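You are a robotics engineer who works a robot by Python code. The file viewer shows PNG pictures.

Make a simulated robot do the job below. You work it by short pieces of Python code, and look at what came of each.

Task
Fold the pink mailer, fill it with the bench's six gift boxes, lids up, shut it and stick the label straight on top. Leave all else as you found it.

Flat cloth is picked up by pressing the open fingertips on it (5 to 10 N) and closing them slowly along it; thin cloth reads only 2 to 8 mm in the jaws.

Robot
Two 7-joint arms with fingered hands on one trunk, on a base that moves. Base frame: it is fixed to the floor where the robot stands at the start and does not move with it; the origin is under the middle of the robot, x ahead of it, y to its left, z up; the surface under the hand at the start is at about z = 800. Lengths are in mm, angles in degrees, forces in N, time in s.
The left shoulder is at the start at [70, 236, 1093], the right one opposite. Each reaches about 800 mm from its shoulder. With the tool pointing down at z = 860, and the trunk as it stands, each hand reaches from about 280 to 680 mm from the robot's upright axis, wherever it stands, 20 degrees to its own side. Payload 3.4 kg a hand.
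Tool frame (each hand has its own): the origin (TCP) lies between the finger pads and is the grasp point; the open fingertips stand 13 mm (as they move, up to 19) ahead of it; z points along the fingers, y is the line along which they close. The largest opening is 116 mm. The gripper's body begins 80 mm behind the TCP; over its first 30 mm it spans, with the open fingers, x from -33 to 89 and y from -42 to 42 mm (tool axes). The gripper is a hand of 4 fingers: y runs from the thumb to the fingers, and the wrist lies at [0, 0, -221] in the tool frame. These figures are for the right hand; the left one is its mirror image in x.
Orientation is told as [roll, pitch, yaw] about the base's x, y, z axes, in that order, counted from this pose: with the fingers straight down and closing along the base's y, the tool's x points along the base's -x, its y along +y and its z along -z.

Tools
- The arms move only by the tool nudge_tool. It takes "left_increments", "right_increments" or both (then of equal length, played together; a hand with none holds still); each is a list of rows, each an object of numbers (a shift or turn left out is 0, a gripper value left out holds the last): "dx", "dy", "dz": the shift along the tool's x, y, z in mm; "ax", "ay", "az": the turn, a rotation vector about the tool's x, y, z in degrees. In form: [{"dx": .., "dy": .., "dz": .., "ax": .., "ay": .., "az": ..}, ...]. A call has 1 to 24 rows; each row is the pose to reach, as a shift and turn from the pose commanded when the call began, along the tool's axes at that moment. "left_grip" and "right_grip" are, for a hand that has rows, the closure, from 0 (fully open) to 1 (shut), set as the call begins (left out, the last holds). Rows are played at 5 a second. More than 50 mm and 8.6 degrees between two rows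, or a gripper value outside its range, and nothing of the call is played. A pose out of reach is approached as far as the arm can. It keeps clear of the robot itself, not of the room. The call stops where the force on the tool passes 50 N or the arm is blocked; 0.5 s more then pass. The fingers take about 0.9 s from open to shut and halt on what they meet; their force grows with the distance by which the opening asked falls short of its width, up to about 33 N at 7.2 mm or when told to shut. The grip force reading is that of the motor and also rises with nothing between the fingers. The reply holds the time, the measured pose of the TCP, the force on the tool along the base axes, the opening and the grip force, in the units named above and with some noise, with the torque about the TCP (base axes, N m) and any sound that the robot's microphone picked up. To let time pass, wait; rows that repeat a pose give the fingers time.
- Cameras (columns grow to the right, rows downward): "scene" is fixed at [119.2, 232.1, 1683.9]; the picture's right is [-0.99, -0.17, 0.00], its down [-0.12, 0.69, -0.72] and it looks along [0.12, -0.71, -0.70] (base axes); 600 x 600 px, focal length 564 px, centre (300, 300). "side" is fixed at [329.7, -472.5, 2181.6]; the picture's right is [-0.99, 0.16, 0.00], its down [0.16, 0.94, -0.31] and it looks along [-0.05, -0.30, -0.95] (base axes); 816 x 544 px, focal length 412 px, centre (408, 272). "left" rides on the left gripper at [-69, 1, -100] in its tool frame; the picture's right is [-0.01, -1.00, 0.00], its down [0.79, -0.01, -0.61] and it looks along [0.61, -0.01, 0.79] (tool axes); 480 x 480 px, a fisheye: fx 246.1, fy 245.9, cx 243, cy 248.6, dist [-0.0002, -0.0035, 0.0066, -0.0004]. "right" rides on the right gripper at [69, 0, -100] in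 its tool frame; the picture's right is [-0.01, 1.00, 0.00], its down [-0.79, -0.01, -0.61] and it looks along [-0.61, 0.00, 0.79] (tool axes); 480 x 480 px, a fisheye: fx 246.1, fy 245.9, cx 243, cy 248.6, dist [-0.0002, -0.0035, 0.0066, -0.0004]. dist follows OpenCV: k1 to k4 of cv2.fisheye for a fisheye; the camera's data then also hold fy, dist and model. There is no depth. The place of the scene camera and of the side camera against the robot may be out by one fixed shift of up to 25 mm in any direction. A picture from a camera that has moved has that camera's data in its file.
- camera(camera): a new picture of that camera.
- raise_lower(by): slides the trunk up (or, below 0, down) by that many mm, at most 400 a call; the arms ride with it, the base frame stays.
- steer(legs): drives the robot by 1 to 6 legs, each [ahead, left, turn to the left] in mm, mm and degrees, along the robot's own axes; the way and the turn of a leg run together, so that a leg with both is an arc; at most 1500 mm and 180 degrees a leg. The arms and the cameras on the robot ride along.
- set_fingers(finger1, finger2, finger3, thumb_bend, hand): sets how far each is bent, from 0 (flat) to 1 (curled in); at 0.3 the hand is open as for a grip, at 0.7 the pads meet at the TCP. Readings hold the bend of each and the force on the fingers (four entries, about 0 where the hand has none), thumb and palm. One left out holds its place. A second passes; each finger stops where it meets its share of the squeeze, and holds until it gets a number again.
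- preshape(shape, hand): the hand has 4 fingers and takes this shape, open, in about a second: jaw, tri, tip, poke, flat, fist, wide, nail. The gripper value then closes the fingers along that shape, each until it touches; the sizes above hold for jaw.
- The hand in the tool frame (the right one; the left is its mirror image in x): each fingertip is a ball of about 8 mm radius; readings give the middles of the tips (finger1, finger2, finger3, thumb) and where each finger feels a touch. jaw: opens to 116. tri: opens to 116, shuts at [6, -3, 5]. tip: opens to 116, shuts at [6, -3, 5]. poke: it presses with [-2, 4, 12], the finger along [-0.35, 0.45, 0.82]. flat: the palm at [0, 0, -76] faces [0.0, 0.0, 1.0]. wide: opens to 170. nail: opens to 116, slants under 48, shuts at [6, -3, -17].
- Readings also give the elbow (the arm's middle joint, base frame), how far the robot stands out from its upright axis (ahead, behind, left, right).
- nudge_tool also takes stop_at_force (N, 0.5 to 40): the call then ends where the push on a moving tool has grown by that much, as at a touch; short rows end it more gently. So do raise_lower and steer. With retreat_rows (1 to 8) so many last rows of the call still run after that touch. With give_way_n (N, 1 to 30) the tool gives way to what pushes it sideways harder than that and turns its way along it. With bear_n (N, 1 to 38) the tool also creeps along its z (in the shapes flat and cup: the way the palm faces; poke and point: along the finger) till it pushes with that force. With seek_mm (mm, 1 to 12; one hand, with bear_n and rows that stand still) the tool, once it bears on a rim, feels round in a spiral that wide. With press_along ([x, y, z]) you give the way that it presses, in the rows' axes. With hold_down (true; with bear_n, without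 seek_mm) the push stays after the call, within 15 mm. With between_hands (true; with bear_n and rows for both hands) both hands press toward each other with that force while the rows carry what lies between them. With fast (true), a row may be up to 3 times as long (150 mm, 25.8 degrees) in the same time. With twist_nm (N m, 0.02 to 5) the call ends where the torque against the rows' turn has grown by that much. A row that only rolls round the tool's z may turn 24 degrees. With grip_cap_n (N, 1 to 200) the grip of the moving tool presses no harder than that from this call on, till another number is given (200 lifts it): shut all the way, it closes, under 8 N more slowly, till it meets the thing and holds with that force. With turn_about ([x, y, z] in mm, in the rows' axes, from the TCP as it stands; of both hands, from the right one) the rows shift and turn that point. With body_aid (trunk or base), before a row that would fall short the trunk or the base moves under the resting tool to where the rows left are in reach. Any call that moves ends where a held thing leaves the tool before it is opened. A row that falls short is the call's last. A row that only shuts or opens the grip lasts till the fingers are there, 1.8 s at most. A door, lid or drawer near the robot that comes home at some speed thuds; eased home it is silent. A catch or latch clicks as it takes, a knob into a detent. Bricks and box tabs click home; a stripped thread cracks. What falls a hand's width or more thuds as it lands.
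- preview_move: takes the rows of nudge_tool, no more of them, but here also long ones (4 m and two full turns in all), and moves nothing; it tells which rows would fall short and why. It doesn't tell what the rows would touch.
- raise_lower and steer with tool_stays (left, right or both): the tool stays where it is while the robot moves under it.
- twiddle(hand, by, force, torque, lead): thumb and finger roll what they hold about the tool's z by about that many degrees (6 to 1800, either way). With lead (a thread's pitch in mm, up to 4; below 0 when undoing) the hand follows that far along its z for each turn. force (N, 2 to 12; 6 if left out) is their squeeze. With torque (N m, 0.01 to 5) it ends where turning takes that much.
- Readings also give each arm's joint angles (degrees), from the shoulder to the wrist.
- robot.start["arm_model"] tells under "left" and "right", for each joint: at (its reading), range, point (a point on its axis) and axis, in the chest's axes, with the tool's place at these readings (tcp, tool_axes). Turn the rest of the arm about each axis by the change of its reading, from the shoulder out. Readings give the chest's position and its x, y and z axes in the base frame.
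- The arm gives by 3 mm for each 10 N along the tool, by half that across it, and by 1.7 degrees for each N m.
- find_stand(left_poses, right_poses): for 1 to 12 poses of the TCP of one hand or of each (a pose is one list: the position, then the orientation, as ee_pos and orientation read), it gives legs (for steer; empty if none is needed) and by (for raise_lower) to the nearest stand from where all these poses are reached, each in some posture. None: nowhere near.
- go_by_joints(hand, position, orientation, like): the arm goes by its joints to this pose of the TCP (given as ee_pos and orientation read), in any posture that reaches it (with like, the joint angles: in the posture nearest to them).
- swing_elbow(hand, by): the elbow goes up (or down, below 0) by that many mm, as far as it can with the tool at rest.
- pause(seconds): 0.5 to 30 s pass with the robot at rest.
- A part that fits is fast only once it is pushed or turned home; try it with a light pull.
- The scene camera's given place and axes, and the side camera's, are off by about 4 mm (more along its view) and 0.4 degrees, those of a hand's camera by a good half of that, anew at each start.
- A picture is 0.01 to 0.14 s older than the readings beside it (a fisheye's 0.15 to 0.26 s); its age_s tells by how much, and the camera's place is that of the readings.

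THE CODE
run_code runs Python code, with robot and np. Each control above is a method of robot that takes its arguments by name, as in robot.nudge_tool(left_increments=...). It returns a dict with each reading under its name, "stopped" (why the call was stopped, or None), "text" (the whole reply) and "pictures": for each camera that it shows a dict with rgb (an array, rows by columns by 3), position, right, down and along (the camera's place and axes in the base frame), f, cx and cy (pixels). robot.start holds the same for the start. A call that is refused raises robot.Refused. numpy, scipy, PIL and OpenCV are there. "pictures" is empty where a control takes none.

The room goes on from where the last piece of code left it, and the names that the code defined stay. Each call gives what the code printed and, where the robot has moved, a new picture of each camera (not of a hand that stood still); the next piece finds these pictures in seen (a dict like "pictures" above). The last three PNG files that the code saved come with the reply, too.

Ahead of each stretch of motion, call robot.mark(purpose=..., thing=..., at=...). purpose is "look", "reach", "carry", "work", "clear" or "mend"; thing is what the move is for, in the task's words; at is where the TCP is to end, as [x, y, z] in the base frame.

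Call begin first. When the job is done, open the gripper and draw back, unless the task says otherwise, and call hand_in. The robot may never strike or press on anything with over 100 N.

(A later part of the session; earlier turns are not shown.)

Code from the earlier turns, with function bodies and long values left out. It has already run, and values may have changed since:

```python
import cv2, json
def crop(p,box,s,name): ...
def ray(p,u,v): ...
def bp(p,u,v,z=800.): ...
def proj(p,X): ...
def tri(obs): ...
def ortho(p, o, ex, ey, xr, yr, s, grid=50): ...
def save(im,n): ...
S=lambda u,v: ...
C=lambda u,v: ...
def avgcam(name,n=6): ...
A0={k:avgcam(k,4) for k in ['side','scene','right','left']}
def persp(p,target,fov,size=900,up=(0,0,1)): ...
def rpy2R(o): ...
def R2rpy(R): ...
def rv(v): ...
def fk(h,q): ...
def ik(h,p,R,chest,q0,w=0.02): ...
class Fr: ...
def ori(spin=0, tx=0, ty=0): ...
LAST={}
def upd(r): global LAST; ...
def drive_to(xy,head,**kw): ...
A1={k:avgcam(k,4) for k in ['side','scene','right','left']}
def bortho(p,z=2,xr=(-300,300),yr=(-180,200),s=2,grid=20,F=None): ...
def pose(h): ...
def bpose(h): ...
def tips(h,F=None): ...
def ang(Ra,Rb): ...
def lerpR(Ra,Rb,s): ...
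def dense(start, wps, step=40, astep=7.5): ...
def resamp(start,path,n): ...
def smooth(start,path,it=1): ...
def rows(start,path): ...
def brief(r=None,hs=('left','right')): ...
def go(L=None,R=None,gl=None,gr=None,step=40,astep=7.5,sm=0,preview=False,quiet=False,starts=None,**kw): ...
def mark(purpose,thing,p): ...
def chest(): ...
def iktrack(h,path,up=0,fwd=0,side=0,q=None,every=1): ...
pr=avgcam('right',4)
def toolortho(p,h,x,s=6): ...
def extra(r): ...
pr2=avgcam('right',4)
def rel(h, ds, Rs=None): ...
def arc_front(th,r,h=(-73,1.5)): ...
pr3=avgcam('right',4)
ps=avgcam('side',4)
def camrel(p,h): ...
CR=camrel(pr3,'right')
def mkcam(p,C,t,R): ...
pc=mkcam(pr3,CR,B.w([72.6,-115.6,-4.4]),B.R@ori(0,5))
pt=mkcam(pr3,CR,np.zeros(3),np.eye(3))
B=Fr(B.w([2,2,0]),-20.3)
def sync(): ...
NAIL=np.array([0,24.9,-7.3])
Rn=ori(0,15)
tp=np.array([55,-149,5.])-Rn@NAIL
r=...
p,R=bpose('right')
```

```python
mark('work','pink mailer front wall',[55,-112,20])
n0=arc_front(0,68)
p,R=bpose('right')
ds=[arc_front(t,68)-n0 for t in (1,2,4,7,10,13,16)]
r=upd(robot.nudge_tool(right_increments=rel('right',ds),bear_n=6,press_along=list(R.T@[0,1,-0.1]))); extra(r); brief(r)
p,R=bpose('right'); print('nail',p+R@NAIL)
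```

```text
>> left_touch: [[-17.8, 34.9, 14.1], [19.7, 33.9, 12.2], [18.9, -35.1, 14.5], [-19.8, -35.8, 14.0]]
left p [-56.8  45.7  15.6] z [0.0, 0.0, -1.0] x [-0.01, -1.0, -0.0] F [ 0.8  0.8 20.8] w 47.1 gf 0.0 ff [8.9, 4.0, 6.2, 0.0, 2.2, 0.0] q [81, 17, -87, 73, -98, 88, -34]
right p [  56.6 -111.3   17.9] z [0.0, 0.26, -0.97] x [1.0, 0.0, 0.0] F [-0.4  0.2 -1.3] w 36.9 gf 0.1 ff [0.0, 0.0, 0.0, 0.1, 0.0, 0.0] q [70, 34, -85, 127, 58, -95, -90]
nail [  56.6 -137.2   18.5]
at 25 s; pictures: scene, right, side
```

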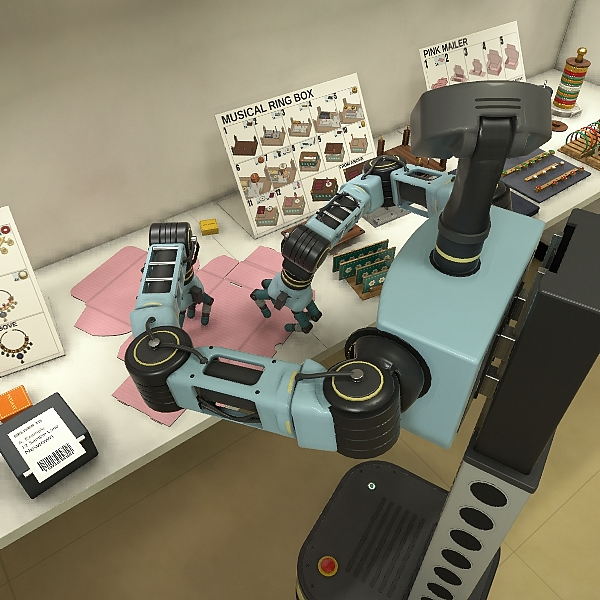

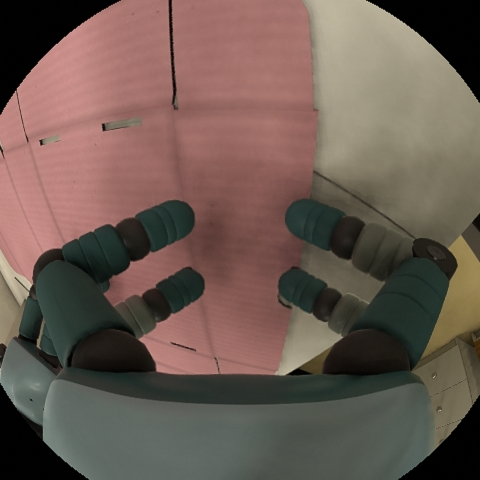

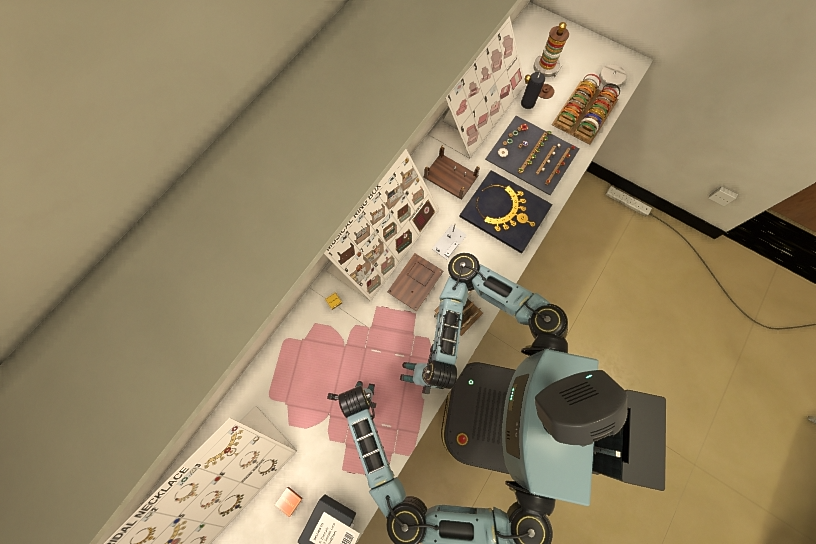

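```python
pr4=avgcam('right',4)
save(np.hstack([bortho(pr3,3,(20,200),(-180,40),4,10),bortho(pr4,3,(20,200),(-180,40),4,10)]),'a.png')
pl=avgcam('left',3)
crop(pl,(0,200,480,400),3,'b.png')
```

```text
at 25 s; pictures: a.png, b.png
```

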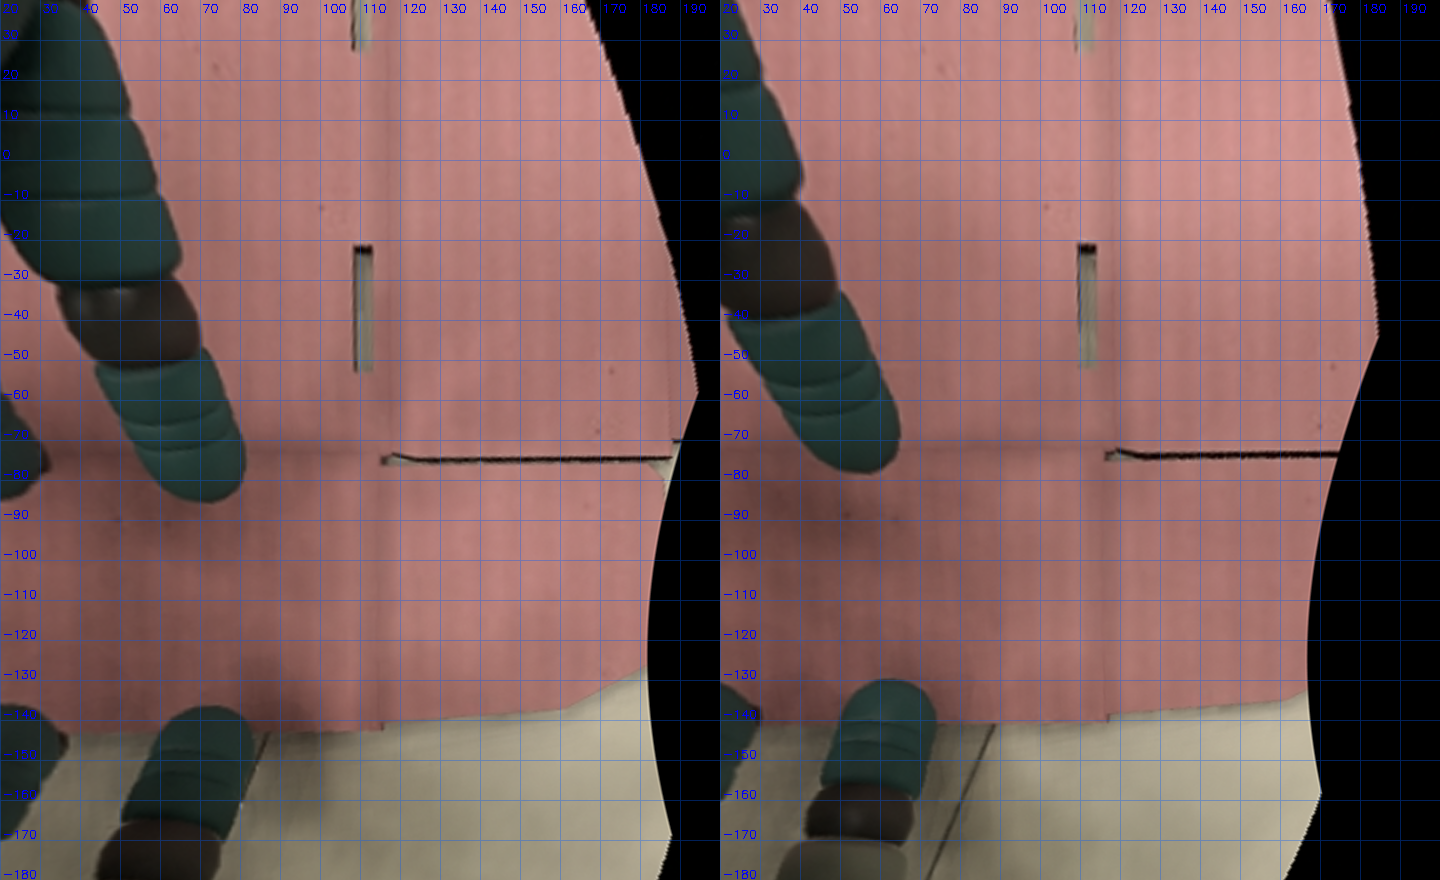

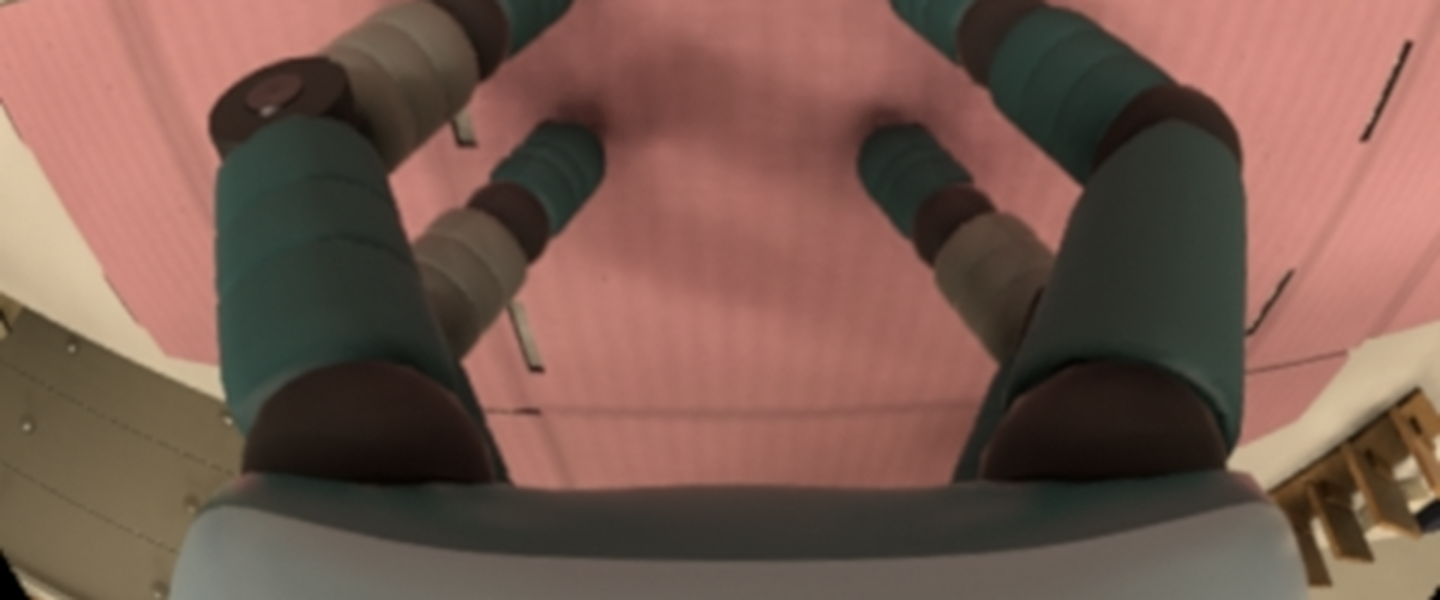

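```python
save(np.vstack([bortho(A1['left'],1,(-300,120),(-260,-60),3,20),bortho(pr,1,(-300,120),(-260,-60),3,20)]),'a.png')
pts=[bp(A0['right'],u/2.5,v/2.5,801) for u,v in [(700,22),(870,200),(955,320),(1050,480),(1110,615)]]
pts=np.array(pts); print(pts); d=np.linalg.svd(pts-pts.mean(0))[2][0]; print(np.degrees(np.arctan2(d[1],d[0])), B.l(pts))
Rt=ori(0,27); BALL=np.array([0,26.2,-15.8])
path=[(np.array([55,-146,-8.])-Rt@BALL,Rt),(np.array([55,-130,30.])-Rt@BALL,Rt),(np.array([55,-85,55.])-ori(0,15)@BALL,ori(0,15)),(np.array([55,-37,44.])-ori(0,10)@BALL,ori(0,10))]
q=iktrack('right',path)
```

```text
[[  60.3 -636.4  801. ]
 [ 127.7 -566.9  801. ]
 [ 173.4 -520.   801. ]
 [ 245.9 -439.4  801. ]
 [ 335.1 -339.8  801. ]]
47.25168055835336 [[ 201.5 -294.     1. ]
 [ 112.8 -254.9    1. ]
 [  53.  -228.3    1. ]
 [ -47.7 -188.3    1. ]
 [-172.1 -139.2    1. ]]
[  55.  -115.5  -10.2] [ 67  34 -94 132  38 -94 -83] 0.0 elb [ 359. -201.  197.]
[ 55.  -99.5  27.8] [ 71  34 -88 132  45 -96 -86] 0.0 elb [ 360. -194.  215.]
[ 55.  -55.6  46.5] [  73   32  -80  116   63  -95 -100] 0.0 elb [ 349. -185.  227.]
[55.  -8.5 33. ] [  73   27  -79  100   67  -92 -111] 0.0 elb [ 330. -176.  226.]
at 25 s; pictures: a.png
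```

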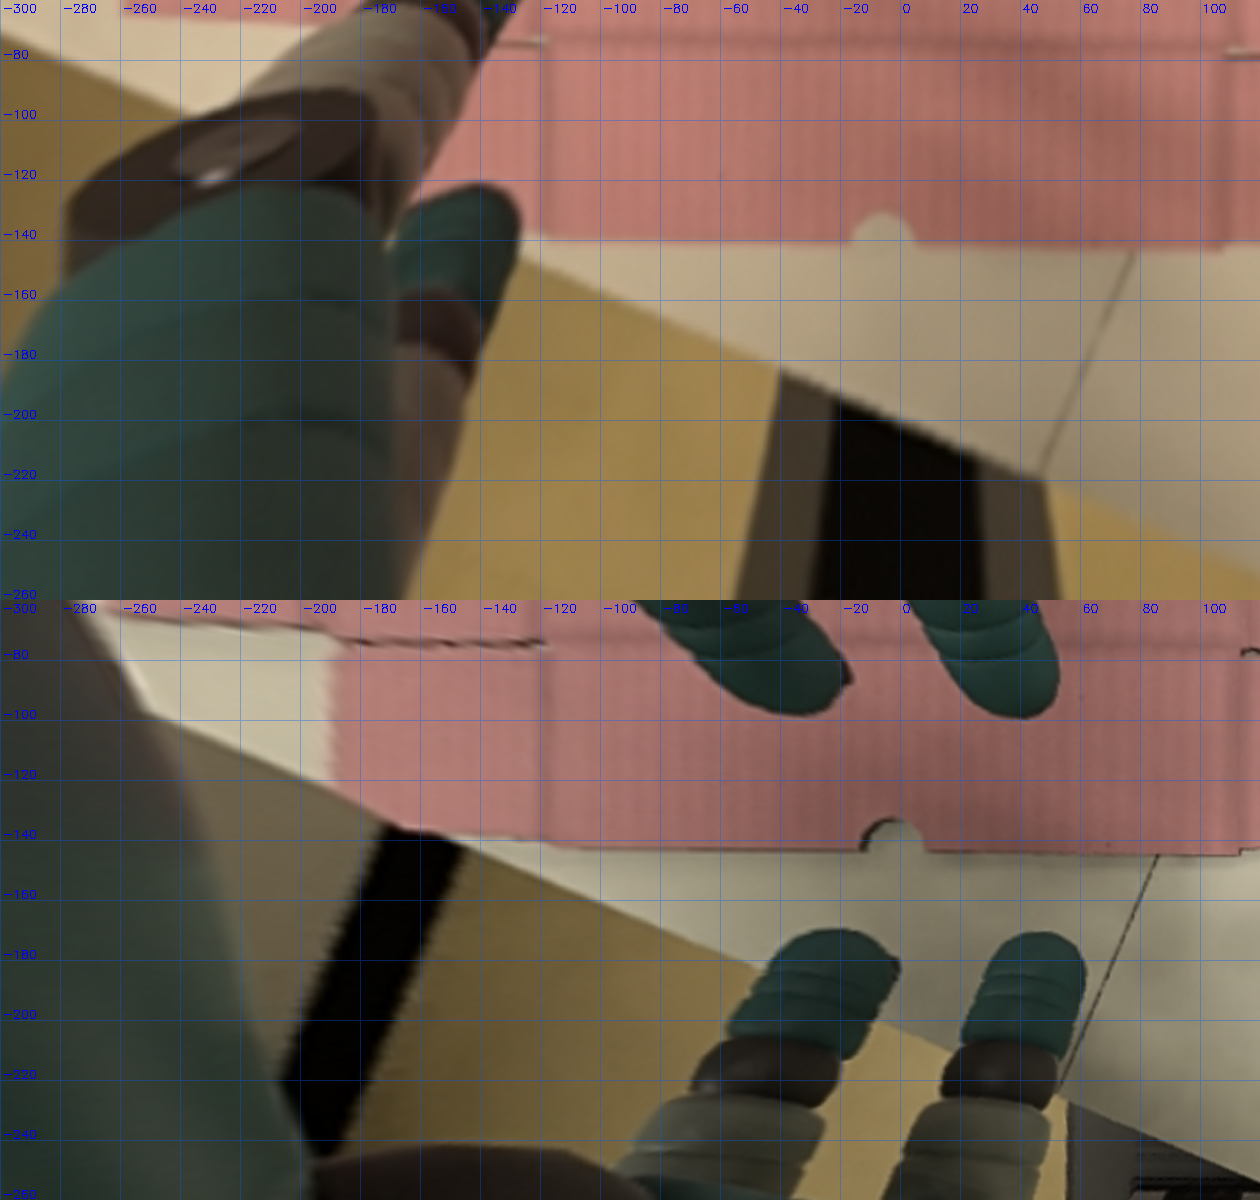

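```python
E=Fr(B.w([0,0,0]),-42.7); E=Fr(E.w([0,-187,0]),-42.7)
half=[(0,-141),(112,-141),(112,-139),(157,-136),(182,-123),(182,-76),(184,-73),(256,-68),(260,-52),(260,52),(256,68),(184,73),(182,77),(182,123),(157,136),(112,141),(105,143),(130,155),(150,178),(163,210),(163,260),(105,280),(100,287),(98,340),(80,350),(0,350)]
OUT=np.array([(x,y,3) for x,y in half]+[(-x,y,3) for x,y in half[::-1]],float)
SIDE_OFF=None
def fixside(p):
    q=dict(p); q['position']=np.array(p['position'])+np.array([-2.5,-5.5,0]); return q
im=bortho(fixside(A0['side']),1,(-450,450),(-200,560),1.5,50,F=E)
Bn=Fr(E.w([-20,38,0]),-42.7)
th=Bn.head-B.head; Rz2=lambda a:rv([0,0,a])
# fixed point of the planar motion
M=np.eye(2)-Rz2(th)[:2,:2]; c=np.linalg.solve(M,Bn.o[:2]-Rz2(th)[:2,:2]@B.o[:2]); c=np.r_[c,800]
for s in np.linspace(0,1,5):
    W=(B.w(OUT)-c)@Rz2(th*s).T+c; e=E.l(W)
    cv2.polylines(im,[np.stack([(e[:,0]+450)*1.5,(560-e[:,1])*1.5],1).astype(np.int32)],True,(200,0,0),1)
save(im,'a.png')
x,y,h=LAST['robot x, y, heading']; newp=Rz2(th)@(np.array([x,y,800])-c)+c; print(newp,h+th,E.l(newp),E.l([x,y,800]))
```

```text
[-41.  -97.5 800. ] -43.6 [ -29.2 -448.     0. ] [ 176.7 -265.8    0. ]
at 25 s; pictures: a.png
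```

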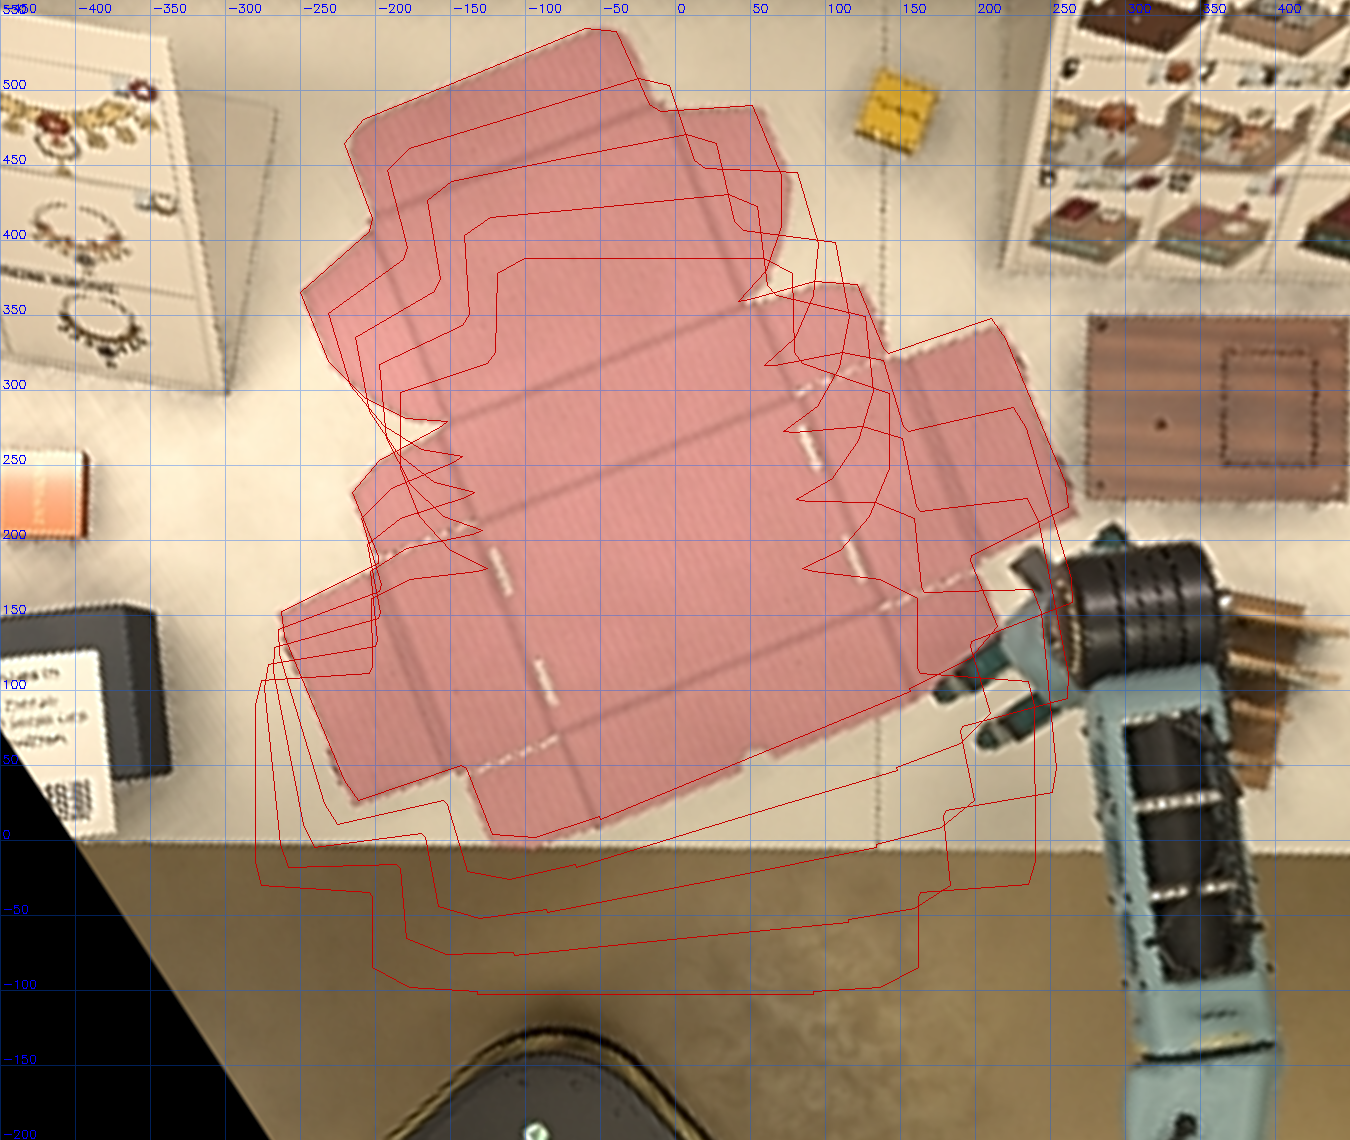

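```python
robot.mark(purpose='carry',thing='pink mailer',at=[round(float(v),1) for v in Bn.w([-56,45,16])])
r=upd(robot.nudge_tool(left_increments=[{'dz':-2.5},{'dz':-2.5}],bear_n=10,hold_down=True)); extra(r); brief(r,['left'])
r=drive_to(newp,h+th); extra(r)
B=Bn
brief(r); print(LAST['robot x, y, heading'])
```

```text
>> left_touch: [[-18.0, 35.5, 13.7], [18.9, 34.0, 14.4], [19.4, -34.8, 12.9], [-17.9, -34.9, 12.6]]
left p [-56.7  45.5  15.6] z [-0.0, 0.0, -1.0] x [-0.01, -1.0, 0.0] F [0.9 2.2 9.4] w 47.1 gf 0.1 ff [0.4, 4.0, 2.7, 0.0, 1.7, 0.0] q [81, 17, -87, 74, -98, 88, -34]
  >> left_touch: [-, [17.8, 36.3, 14.1], [17.7, -32.9, 12.4], [-18.6, -34.4, 13.0]]
left p [-53.   43.   15.5] z [-0.0, -0.0, -1.0] x [-0.02, -1.0, 0.0] F [-1.1 -0.1  9.9] w 47.7 gf 0.0 ff [0.0, 5.4, 2.8, 0.1, 2.4, 0.0] q [81, 17, -87, 74, -98, 88, -34]
right p [  59.6 -112.7   16.8] z [0.0, 0.26, -0.97] x [1.0, -0.0, 0.0] F [-0.1  0.   1. ] w 37.0 gf 0.1 ff [0.1, 0.0, 0.0, 0.0, 0.1, 0.1] q [70, 34, -85, 127, 58, -95, -90]
[-46.6, -98.7, -43.8]
at 28 s; pictures: scene, right, left, side
```

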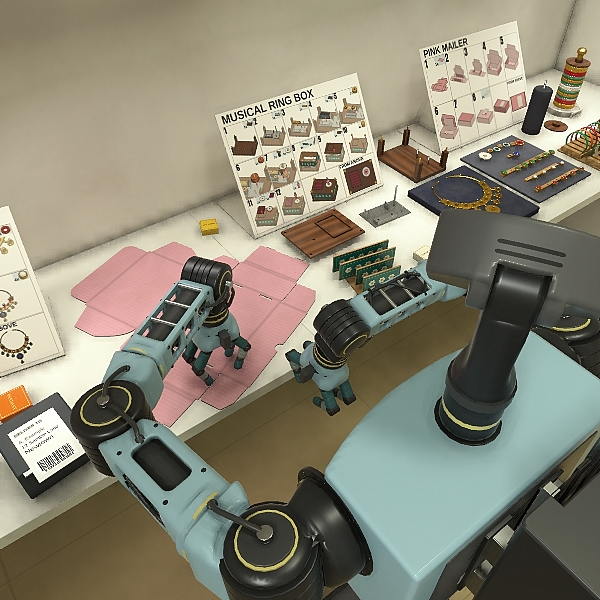

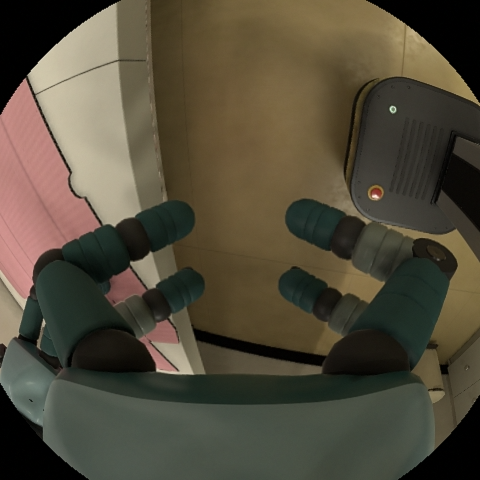

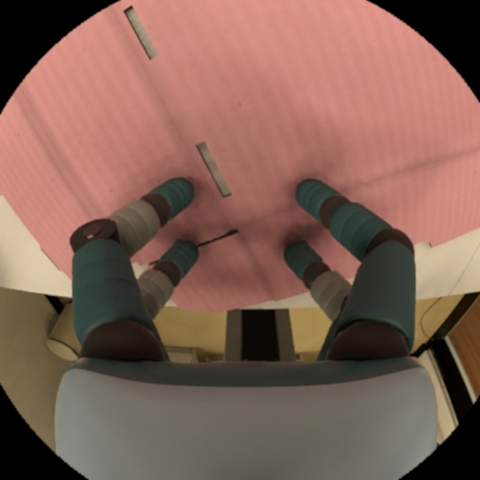

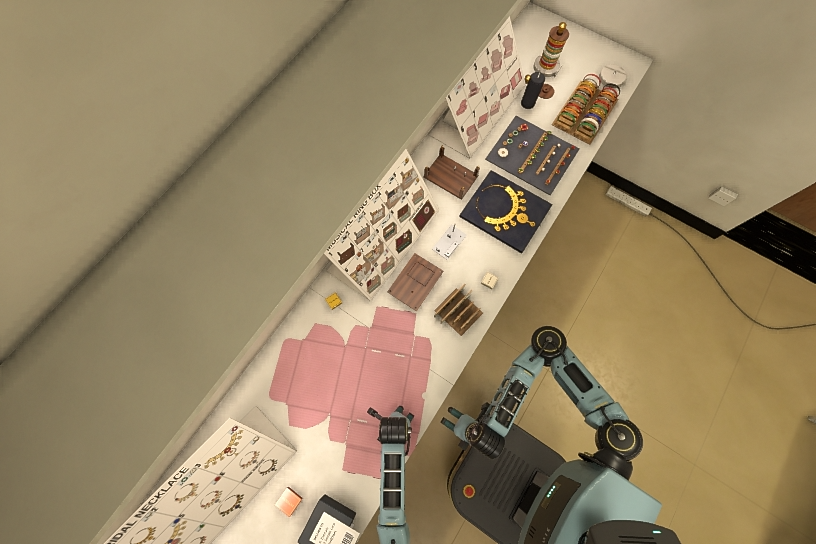

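```python
B=Fr([404.6,-546.5,800],-20.0)
pl=avgcam('left',3); ps=avgcam('side',3)
def overlay(p,F=None,z=3,xr=(-300,300),yr=(-180,380),s=1.5,grid=50):
    im=bortho(p,z,xr,yr,s,grid,F=F)
    def pl_(a): cv2.polylines(im,[(np.stack([(a[:,0]-xr[0])*s,(yr[1]-a[:,1])*s],1)*16).astype(np.int32)],True,(0,160,0),1,cv2.LINE_AA,4)
    pl_(OUT)
    for sx in (-1,1):
        for sy in (-1,1): pl_(np.array([(106.5,24),(111.5,24),(111.5,55),(106.5,55)])*[sx,sy])
    pl_(np.array([(116,73.5),(-116,73.5),(-116,-73.5),(116,-73.5)]))
    return im
save(overlay(pl,None,3,(-260,100),(-170,100),3.5,20),'a.png'); save(overlay(fixside(ps)),'b.png')
brief()
```

```text
left p [-105.8  -67.4   15.5] z [-0.0, -0.0, -1.0] x [-0.4, -0.92, 0.0] F [-1.1  0.3  9.9] w 47.7 gf 0.0 ff [0.0, 5.4, 2.8, 0.1, 2.4, 0.0] q [81, 17, -87, 74, -98, 88, -34]
right p [ -62.1 -254.5   16.8] z [0.1, 0.24, -0.97] x [0.92, -0.39, 0.0] F [-0.1  0.1  1. ] w 37.0 gf 0.1 ff [0.1, 0.0, 0.0, 0.0, 0.1, 0.1] q [70, 34, -85, 127, 58, -95, -90]
at 28 s; pictures: a.png, b.png
```

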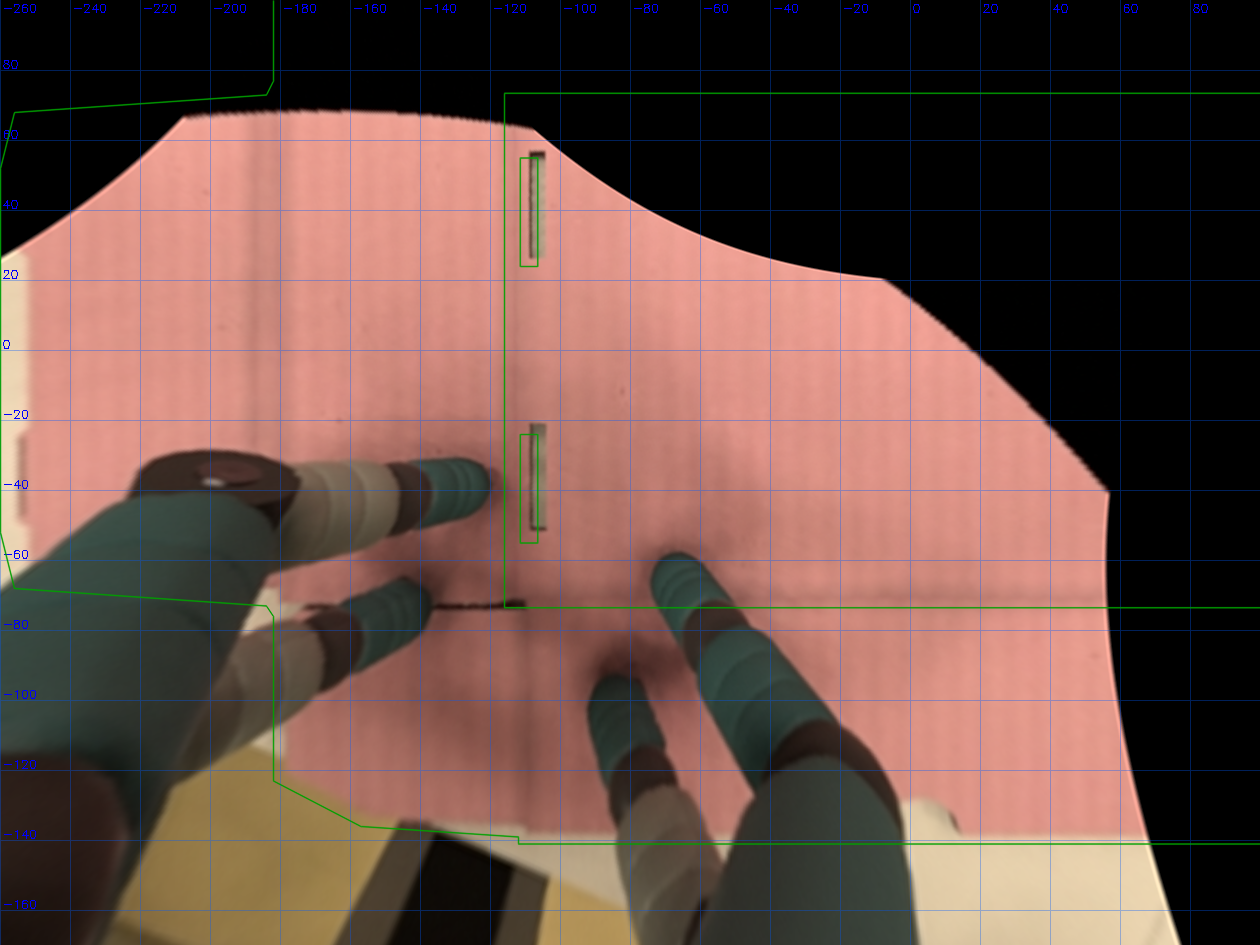

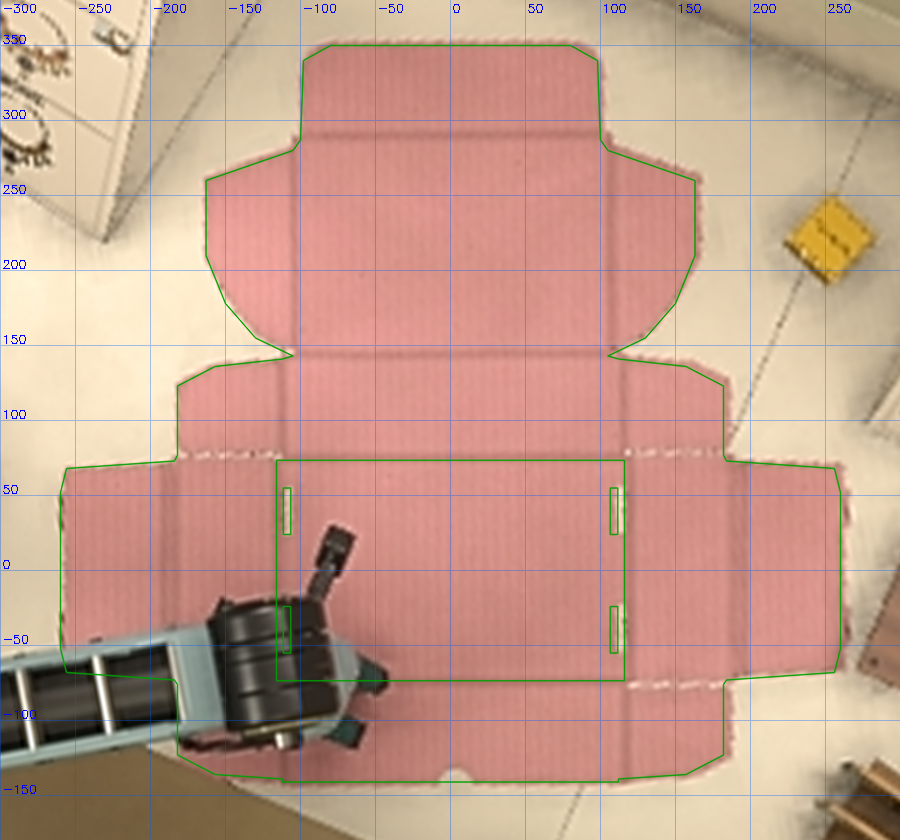

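```python
B=Fr(B.w([2.5,2,0]),-20.0)
th=Bn.head-B.head
M=np.eye(2)-Rz2(th)[:2,:2]; c=np.r_[np.linalg.solve(M,Bn.o[:2]-Rz2(th)[:2,:2]@B.o[:2]),800]
Rl=ori(-90,28)
tl=np.array([-38,20,11.])-Rl@np.array([19.3,0,4.9]); print(tl)
def dragpose(p,R,s):
    # straight slide of the blank's centre, turning on the way
    F=Fr(B.o+(Bn.o-B.o)*s,B.head+th*s); return B.l(F.w(p)), B.R.T@F.R@R
path=[dragpose(tl,Rl,s) for s in np.linspace(0,1,5)]
q=iktrack('left',[(tl+[0,0,25],Rl)]+path)
r=go(L=[(bpose('left')[0]+[0,0,20],None),(tl+[0,0,20],Rl),(tl,Rl)]+path[1:],preview=True)
```

```text
[-38.   34.7  24.4]
[-38.   34.7  49.4] [  86   -1  -94   48 -118   77  -12] 0.0 elb [-319. -183.  274.]
[-38.   34.7  24.4] [  84   -2  -95   47 -119   75  -12] 0.0 elb [-316. -186.  262.]
[-53.4   6.   24.4] [  85    8  -96   66 -120   76   -8] 0.0 elb [-358. -165.  265.]
[-68.5 -23.2  24.4] [  85   14  -97   80 -121   77   -6] 0.0 elb [-389. -154.  267.]
[-83.2 -52.8  24.4] [  86   20  -98   92 -123   77   -5] 0.0 elb [-414. -149.  270.]
[-97.7 -82.8  24.4] [  86   25  -99  102 -124   77   -5] 0.0 elb [-437. -146.  271.]
11 rows; every row is in reach
left fingertips at the last pose, as now bent (base frame): [[396.0, -420.0, 829.0], [372.0, -396.0, 812.0], [329.0, -443.0, 812.0], [352.0, -467.0, 829.0]]
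at 28 s; pictures: scene, side
```

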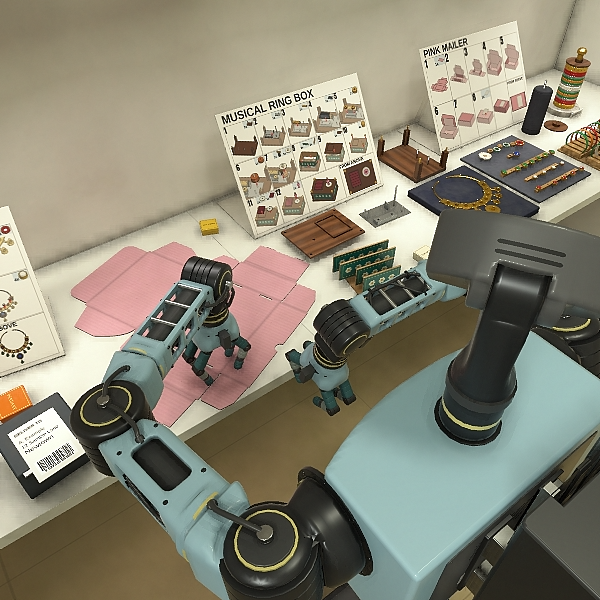

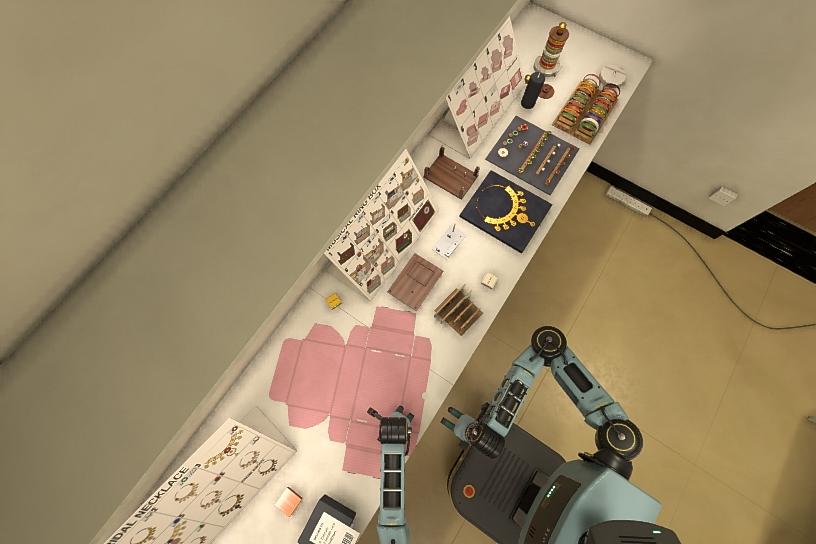

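```python
tl=np.array([-30,30,11.])-Rl@np.array([19.3,0,4.9])
def toB(F,p,R): return B.l(F.w(p)), B.R.T@F.R@R
Rt=ori(0,27)
prr=toB(Bn,np.array([75,-162,12.])-Rt@BALL,Rt)
mark('mend','pink mailer',tl)
r=go(L=[(bpose('left')[0]+[0,5,18],None),(tl+[0,-15,25],Rl),(tl+[0,0,6],Rl)],R=[(prr[0]+[0,0,10],prr[1]),prr],gl=0,sm=1,step=35)
r=upd(robot.nudge_tool(left_increments=rel('left',[[0,0,-5],[0,0,-7],[0,0,-7],[0,0,-7]]),bear_n=6,press_along=list(Rl.T@[0,0,-1.]))); extra(r); brief(r,['left']); print(tips('left'))
```

```text
left p [-28.4  44.6  31.7] z [0.0, 0.47, -0.88] x [0.0, -0.88, -0.47] F [ 0.8 -0.1 -0.5] w 115.3 gf 0.1 ff [0.0, 0.0, 0.1, 0.0, 0.0, 0.0] q [84, -5, -94, 40, -118, 74, -15]
right p [ -57.1 -281.    10.9] z [0.18, 0.42, -0.89] x [0.92, -0.39, 0.0] F [-0.7  0.7  0. ] w 37.0 gf 0.0 ff [0.0, 0.0, 0.1, 0.0, 0.0, 0.1] q [68, 37, -92, 139, 40, -97, -82]
  >> left_touch: [-, [23.1, 72.1, 9.9], [22.9, -70.9, 10.2], -]
left p [-27.1  44.2  22.7] z [-0.0, 0.47, -0.88] x [0.0, -0.88, -0.47] F [2.  1.7 8.7] w 115.8 gf 0.1 ff [0.0, 6.1, 3.0, 0.0, 0.0, 0.0] q [83, -6, -94, 38, -118, 73, -16]
[[-92.4  63.8  27.1]
 [-93.1  30.2   9.6]
 [ 39.1  29.1   9.6]
 [ 38.9  64.2  26.4]]
at 32 s; pictures: scene, right, left, side
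```

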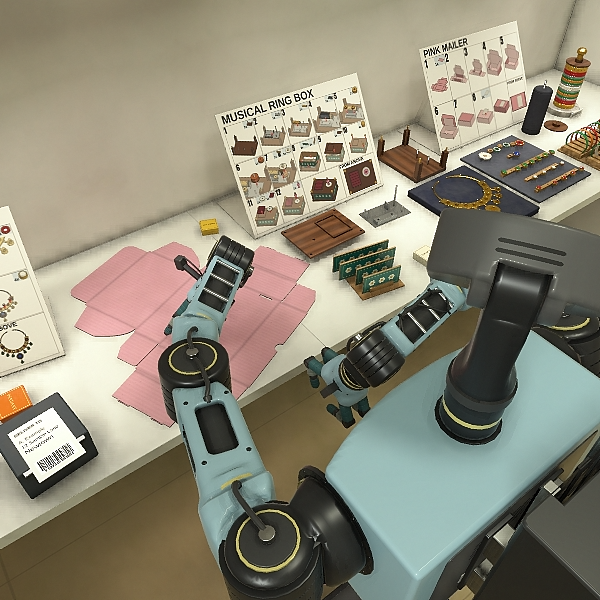

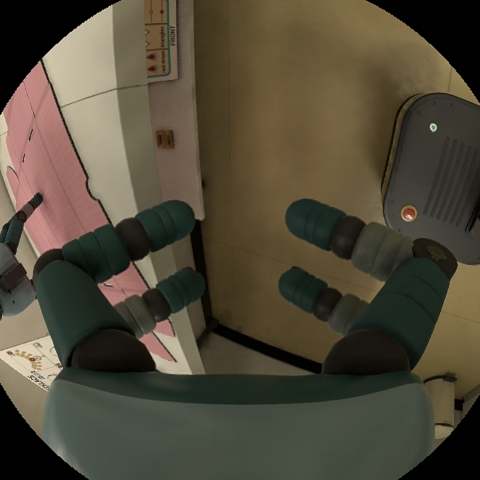

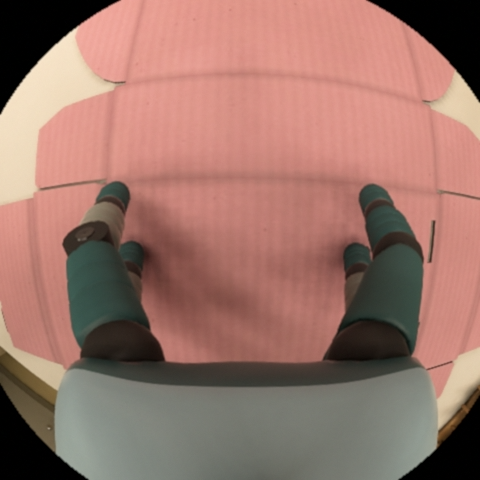

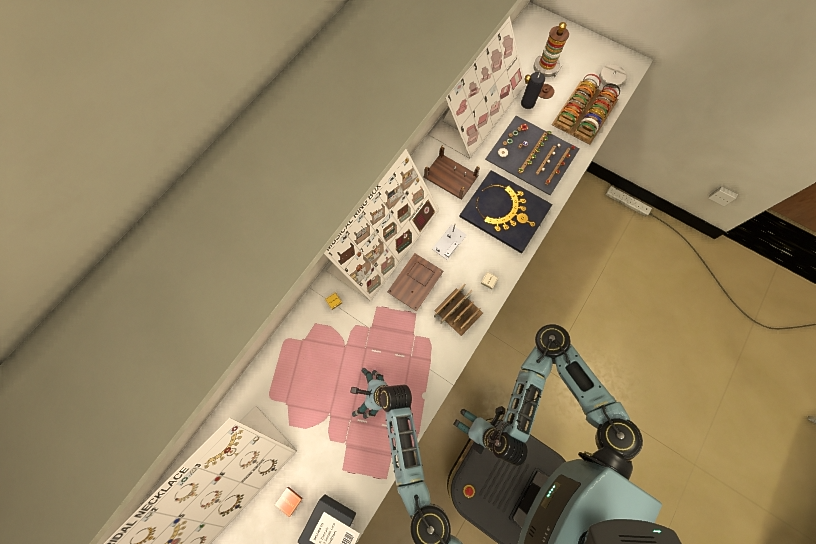

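```python
L0=bpose('left')
robot.mark(purpose='carry',thing='pink mailer',at=[round(float(v),1) for v in B.w(dragpose(*L0,1)[0])])
path=[dragpose(*L0,s) for s in (0.03,0.07,0.11,0.15,0.2)]
r=upd(robot.nudge_tool(left_increments=rows(L0,path),bear_n=6,press_along=list(L0[1].T@[0,0,-1.]))); extra(r); brief(r,['left']); print(tips('left'))
save(overlay(fixside(avgcam('side',2))),'b.png')
```

```text
>> left_touch: [-, [23.0, 70.6, 9.5], [23.3, -69.9, 10.2], -]
left p [-39.5  18.6  22.8] z [0.04, 0.46, -0.88] x [-0.07, -0.88, -0.47] F [0.7 2.2 4.2] w 115.3 gf 0.1 ff [0.0, 2.6, 1.8, 0.1, 0.0, 0.0] q [84, 3, -95, 58, -120, 75, -11]
[[-103.1   43.4   26.8]
 [-106.     9.1   10.2]
 [  25.4   -1.8   10.1]
 [  27.9   33.3   26.7]]
at 33 s; pictures: scene, left, side, b.png
```

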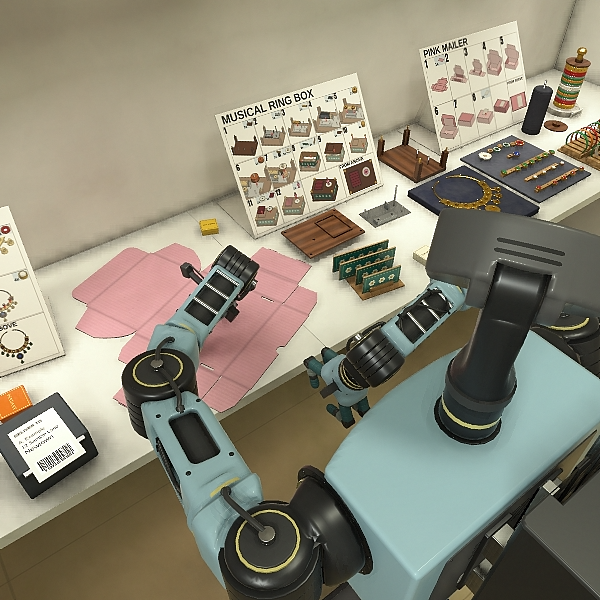

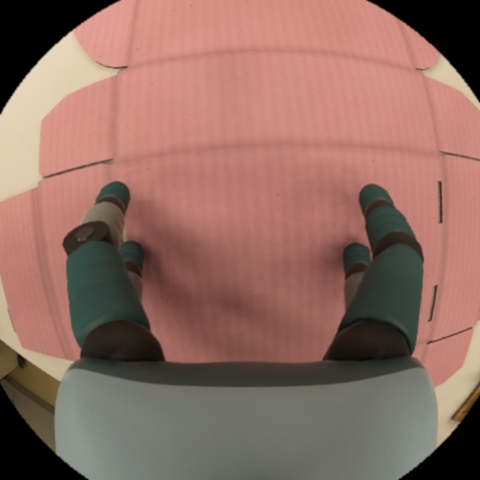

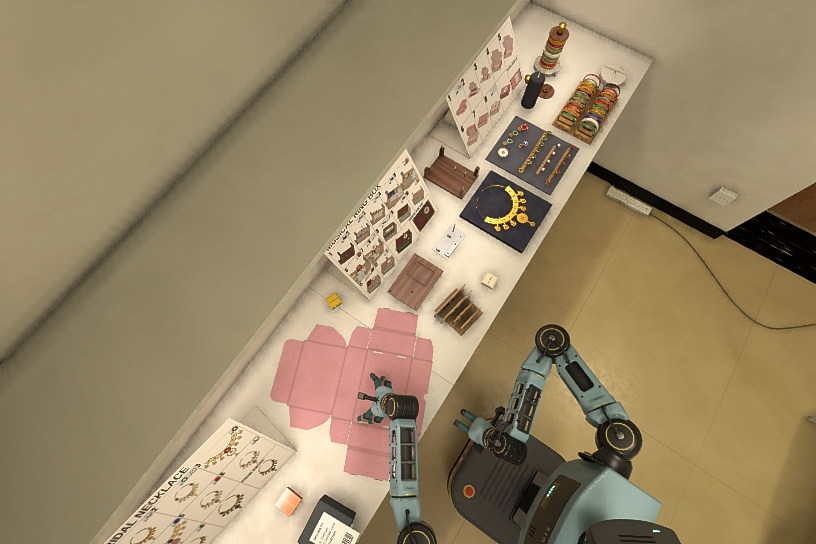

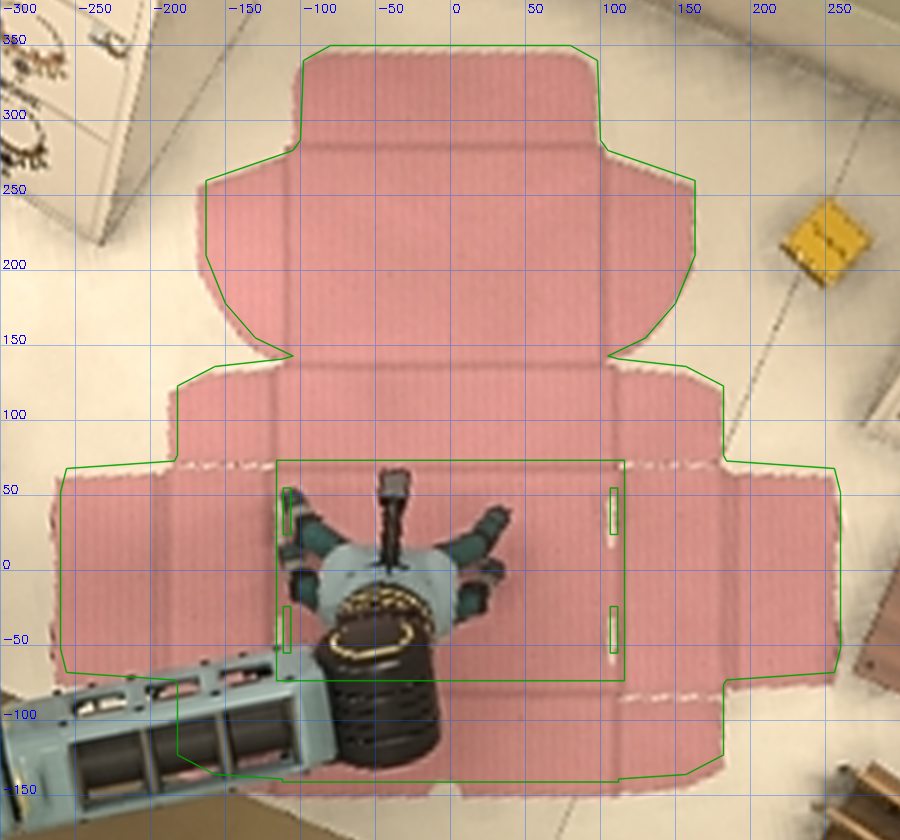

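```python
B=Fr(B.w([-3.5,-8,0]),-20.3)
mark('mend','pink mailer',[-15,30,8])
r=upd(robot.preshape(shape='wide',hand='left')); extra(r); print(r['left_fingertips'])
ft=np.array(r['left_fingertips'])
tl=np.array([-12,22,11.])-Rl@np.array([19.3,0,ft[1:3,2].mean()]); print(tl)
r=go(L=[(tl+[0,0,6],Rl)],step=12)
r=upd(robot.nudge_tool(left_increments=rel('left',[[0,0,-4],[0,0,-6],[0,0,-6],[0,0,-6]]),bear_n=5,press_along=list(Rl.T@[0,0,-1.]))); extra(r); brief(r,['left']); print(tips('left'))
```

```text
[[-18.9, 94.0, -12.1], [19.2, 94.1, -13.0], [18.9, -93.8, -13.2], [-18.9, -93.8, -12.8]]
[-12.   45.2   8.5]
left p [-11.8  45.1  12.7] z [0.0, 0.48, -0.88] x [-0.01, -0.88, -0.48] F [-0.1 -0.4  0.5] w 170.0 gf 0.1 ff [0.0, 0.0, 0.0, 0.0, 0.1, 0.1] q [82, -10, -95, 35, -119, 72, -16]
  >> left_touch: [-, [20.2, 92.7, -6.6], [20.8, -93.4, -9.0], -]
left p [-12.1  43.5   6.6] z [-0.0, 0.48, -0.88] x [-0.0, -0.88, -0.48] F [-0.3 -0.6  8. ] w 169.2 gf 0.0 ff [0.1, 4.6, 4.2, 0.0, 0.0, 0.1] q [81, -10, -95, 33, -119, 71, -16]
[[-106.4   54.8   27.5]
 [-105.    21.    10.2]
 [  82.6   20.1    8.5]
 [  83.7   53.6   27.5]]
at 38 s; pictures: scene, left, side
```

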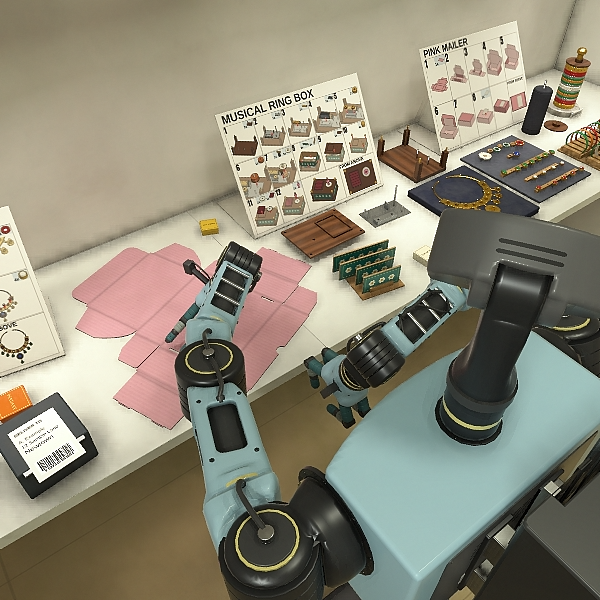

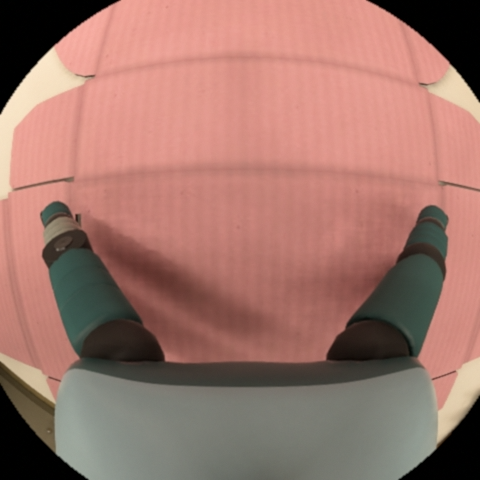

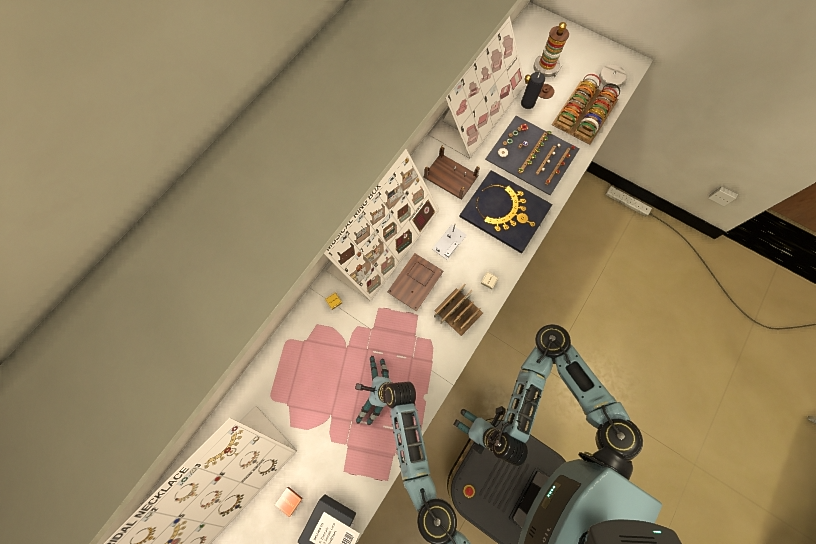

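```python
L0=bpose('left'); th=Bn.head-B.head
robot.mark(purpose='carry',thing='pink mailer',at=[round(float(v),1) for v in B.w(dragpose(*L0,1)[0])])
path=[dragpose(*L0,s) for s in (0.03,0.08,0.14,0.2,0.27,0.33)]
r=upd(robot.nudge_tool(left_increments=rows(L0,path),bear_n=6,press_along=list(L0[1].T@[0,0,-1.]))); extra(r); brief(r,['left']); print(tips('left'))
save(overlay(fixside(avgcam('side',2)),Fr(B.o+(Bn.o-B.o)*.33,B.head+th*.33)),'b.png')
```

```text
>> left_touch: [-, [22.3, 95.4, -8.8], [21.9, -95.7, -9.2], -]
left p [-29.9   5.1   4.9] z [0.06, 0.47, -0.88] x [-0.11, -0.88, -0.47] F [-0.8  1.   3.9] w 170.2 gf 0.1 ff [0.1, 2.7, 1.7, 0.0, 0.0, 0.0] q [83, 4, -97, 63, -121, 74, -8]
[[-122.1   28.2   25.5]
 [-127.4   -5.9    8.1]
 [  61.7  -30.8    9.4]
 [  66.4    3.4   25.9]]
at 40 s; pictures: scene, left, side, b.png
```

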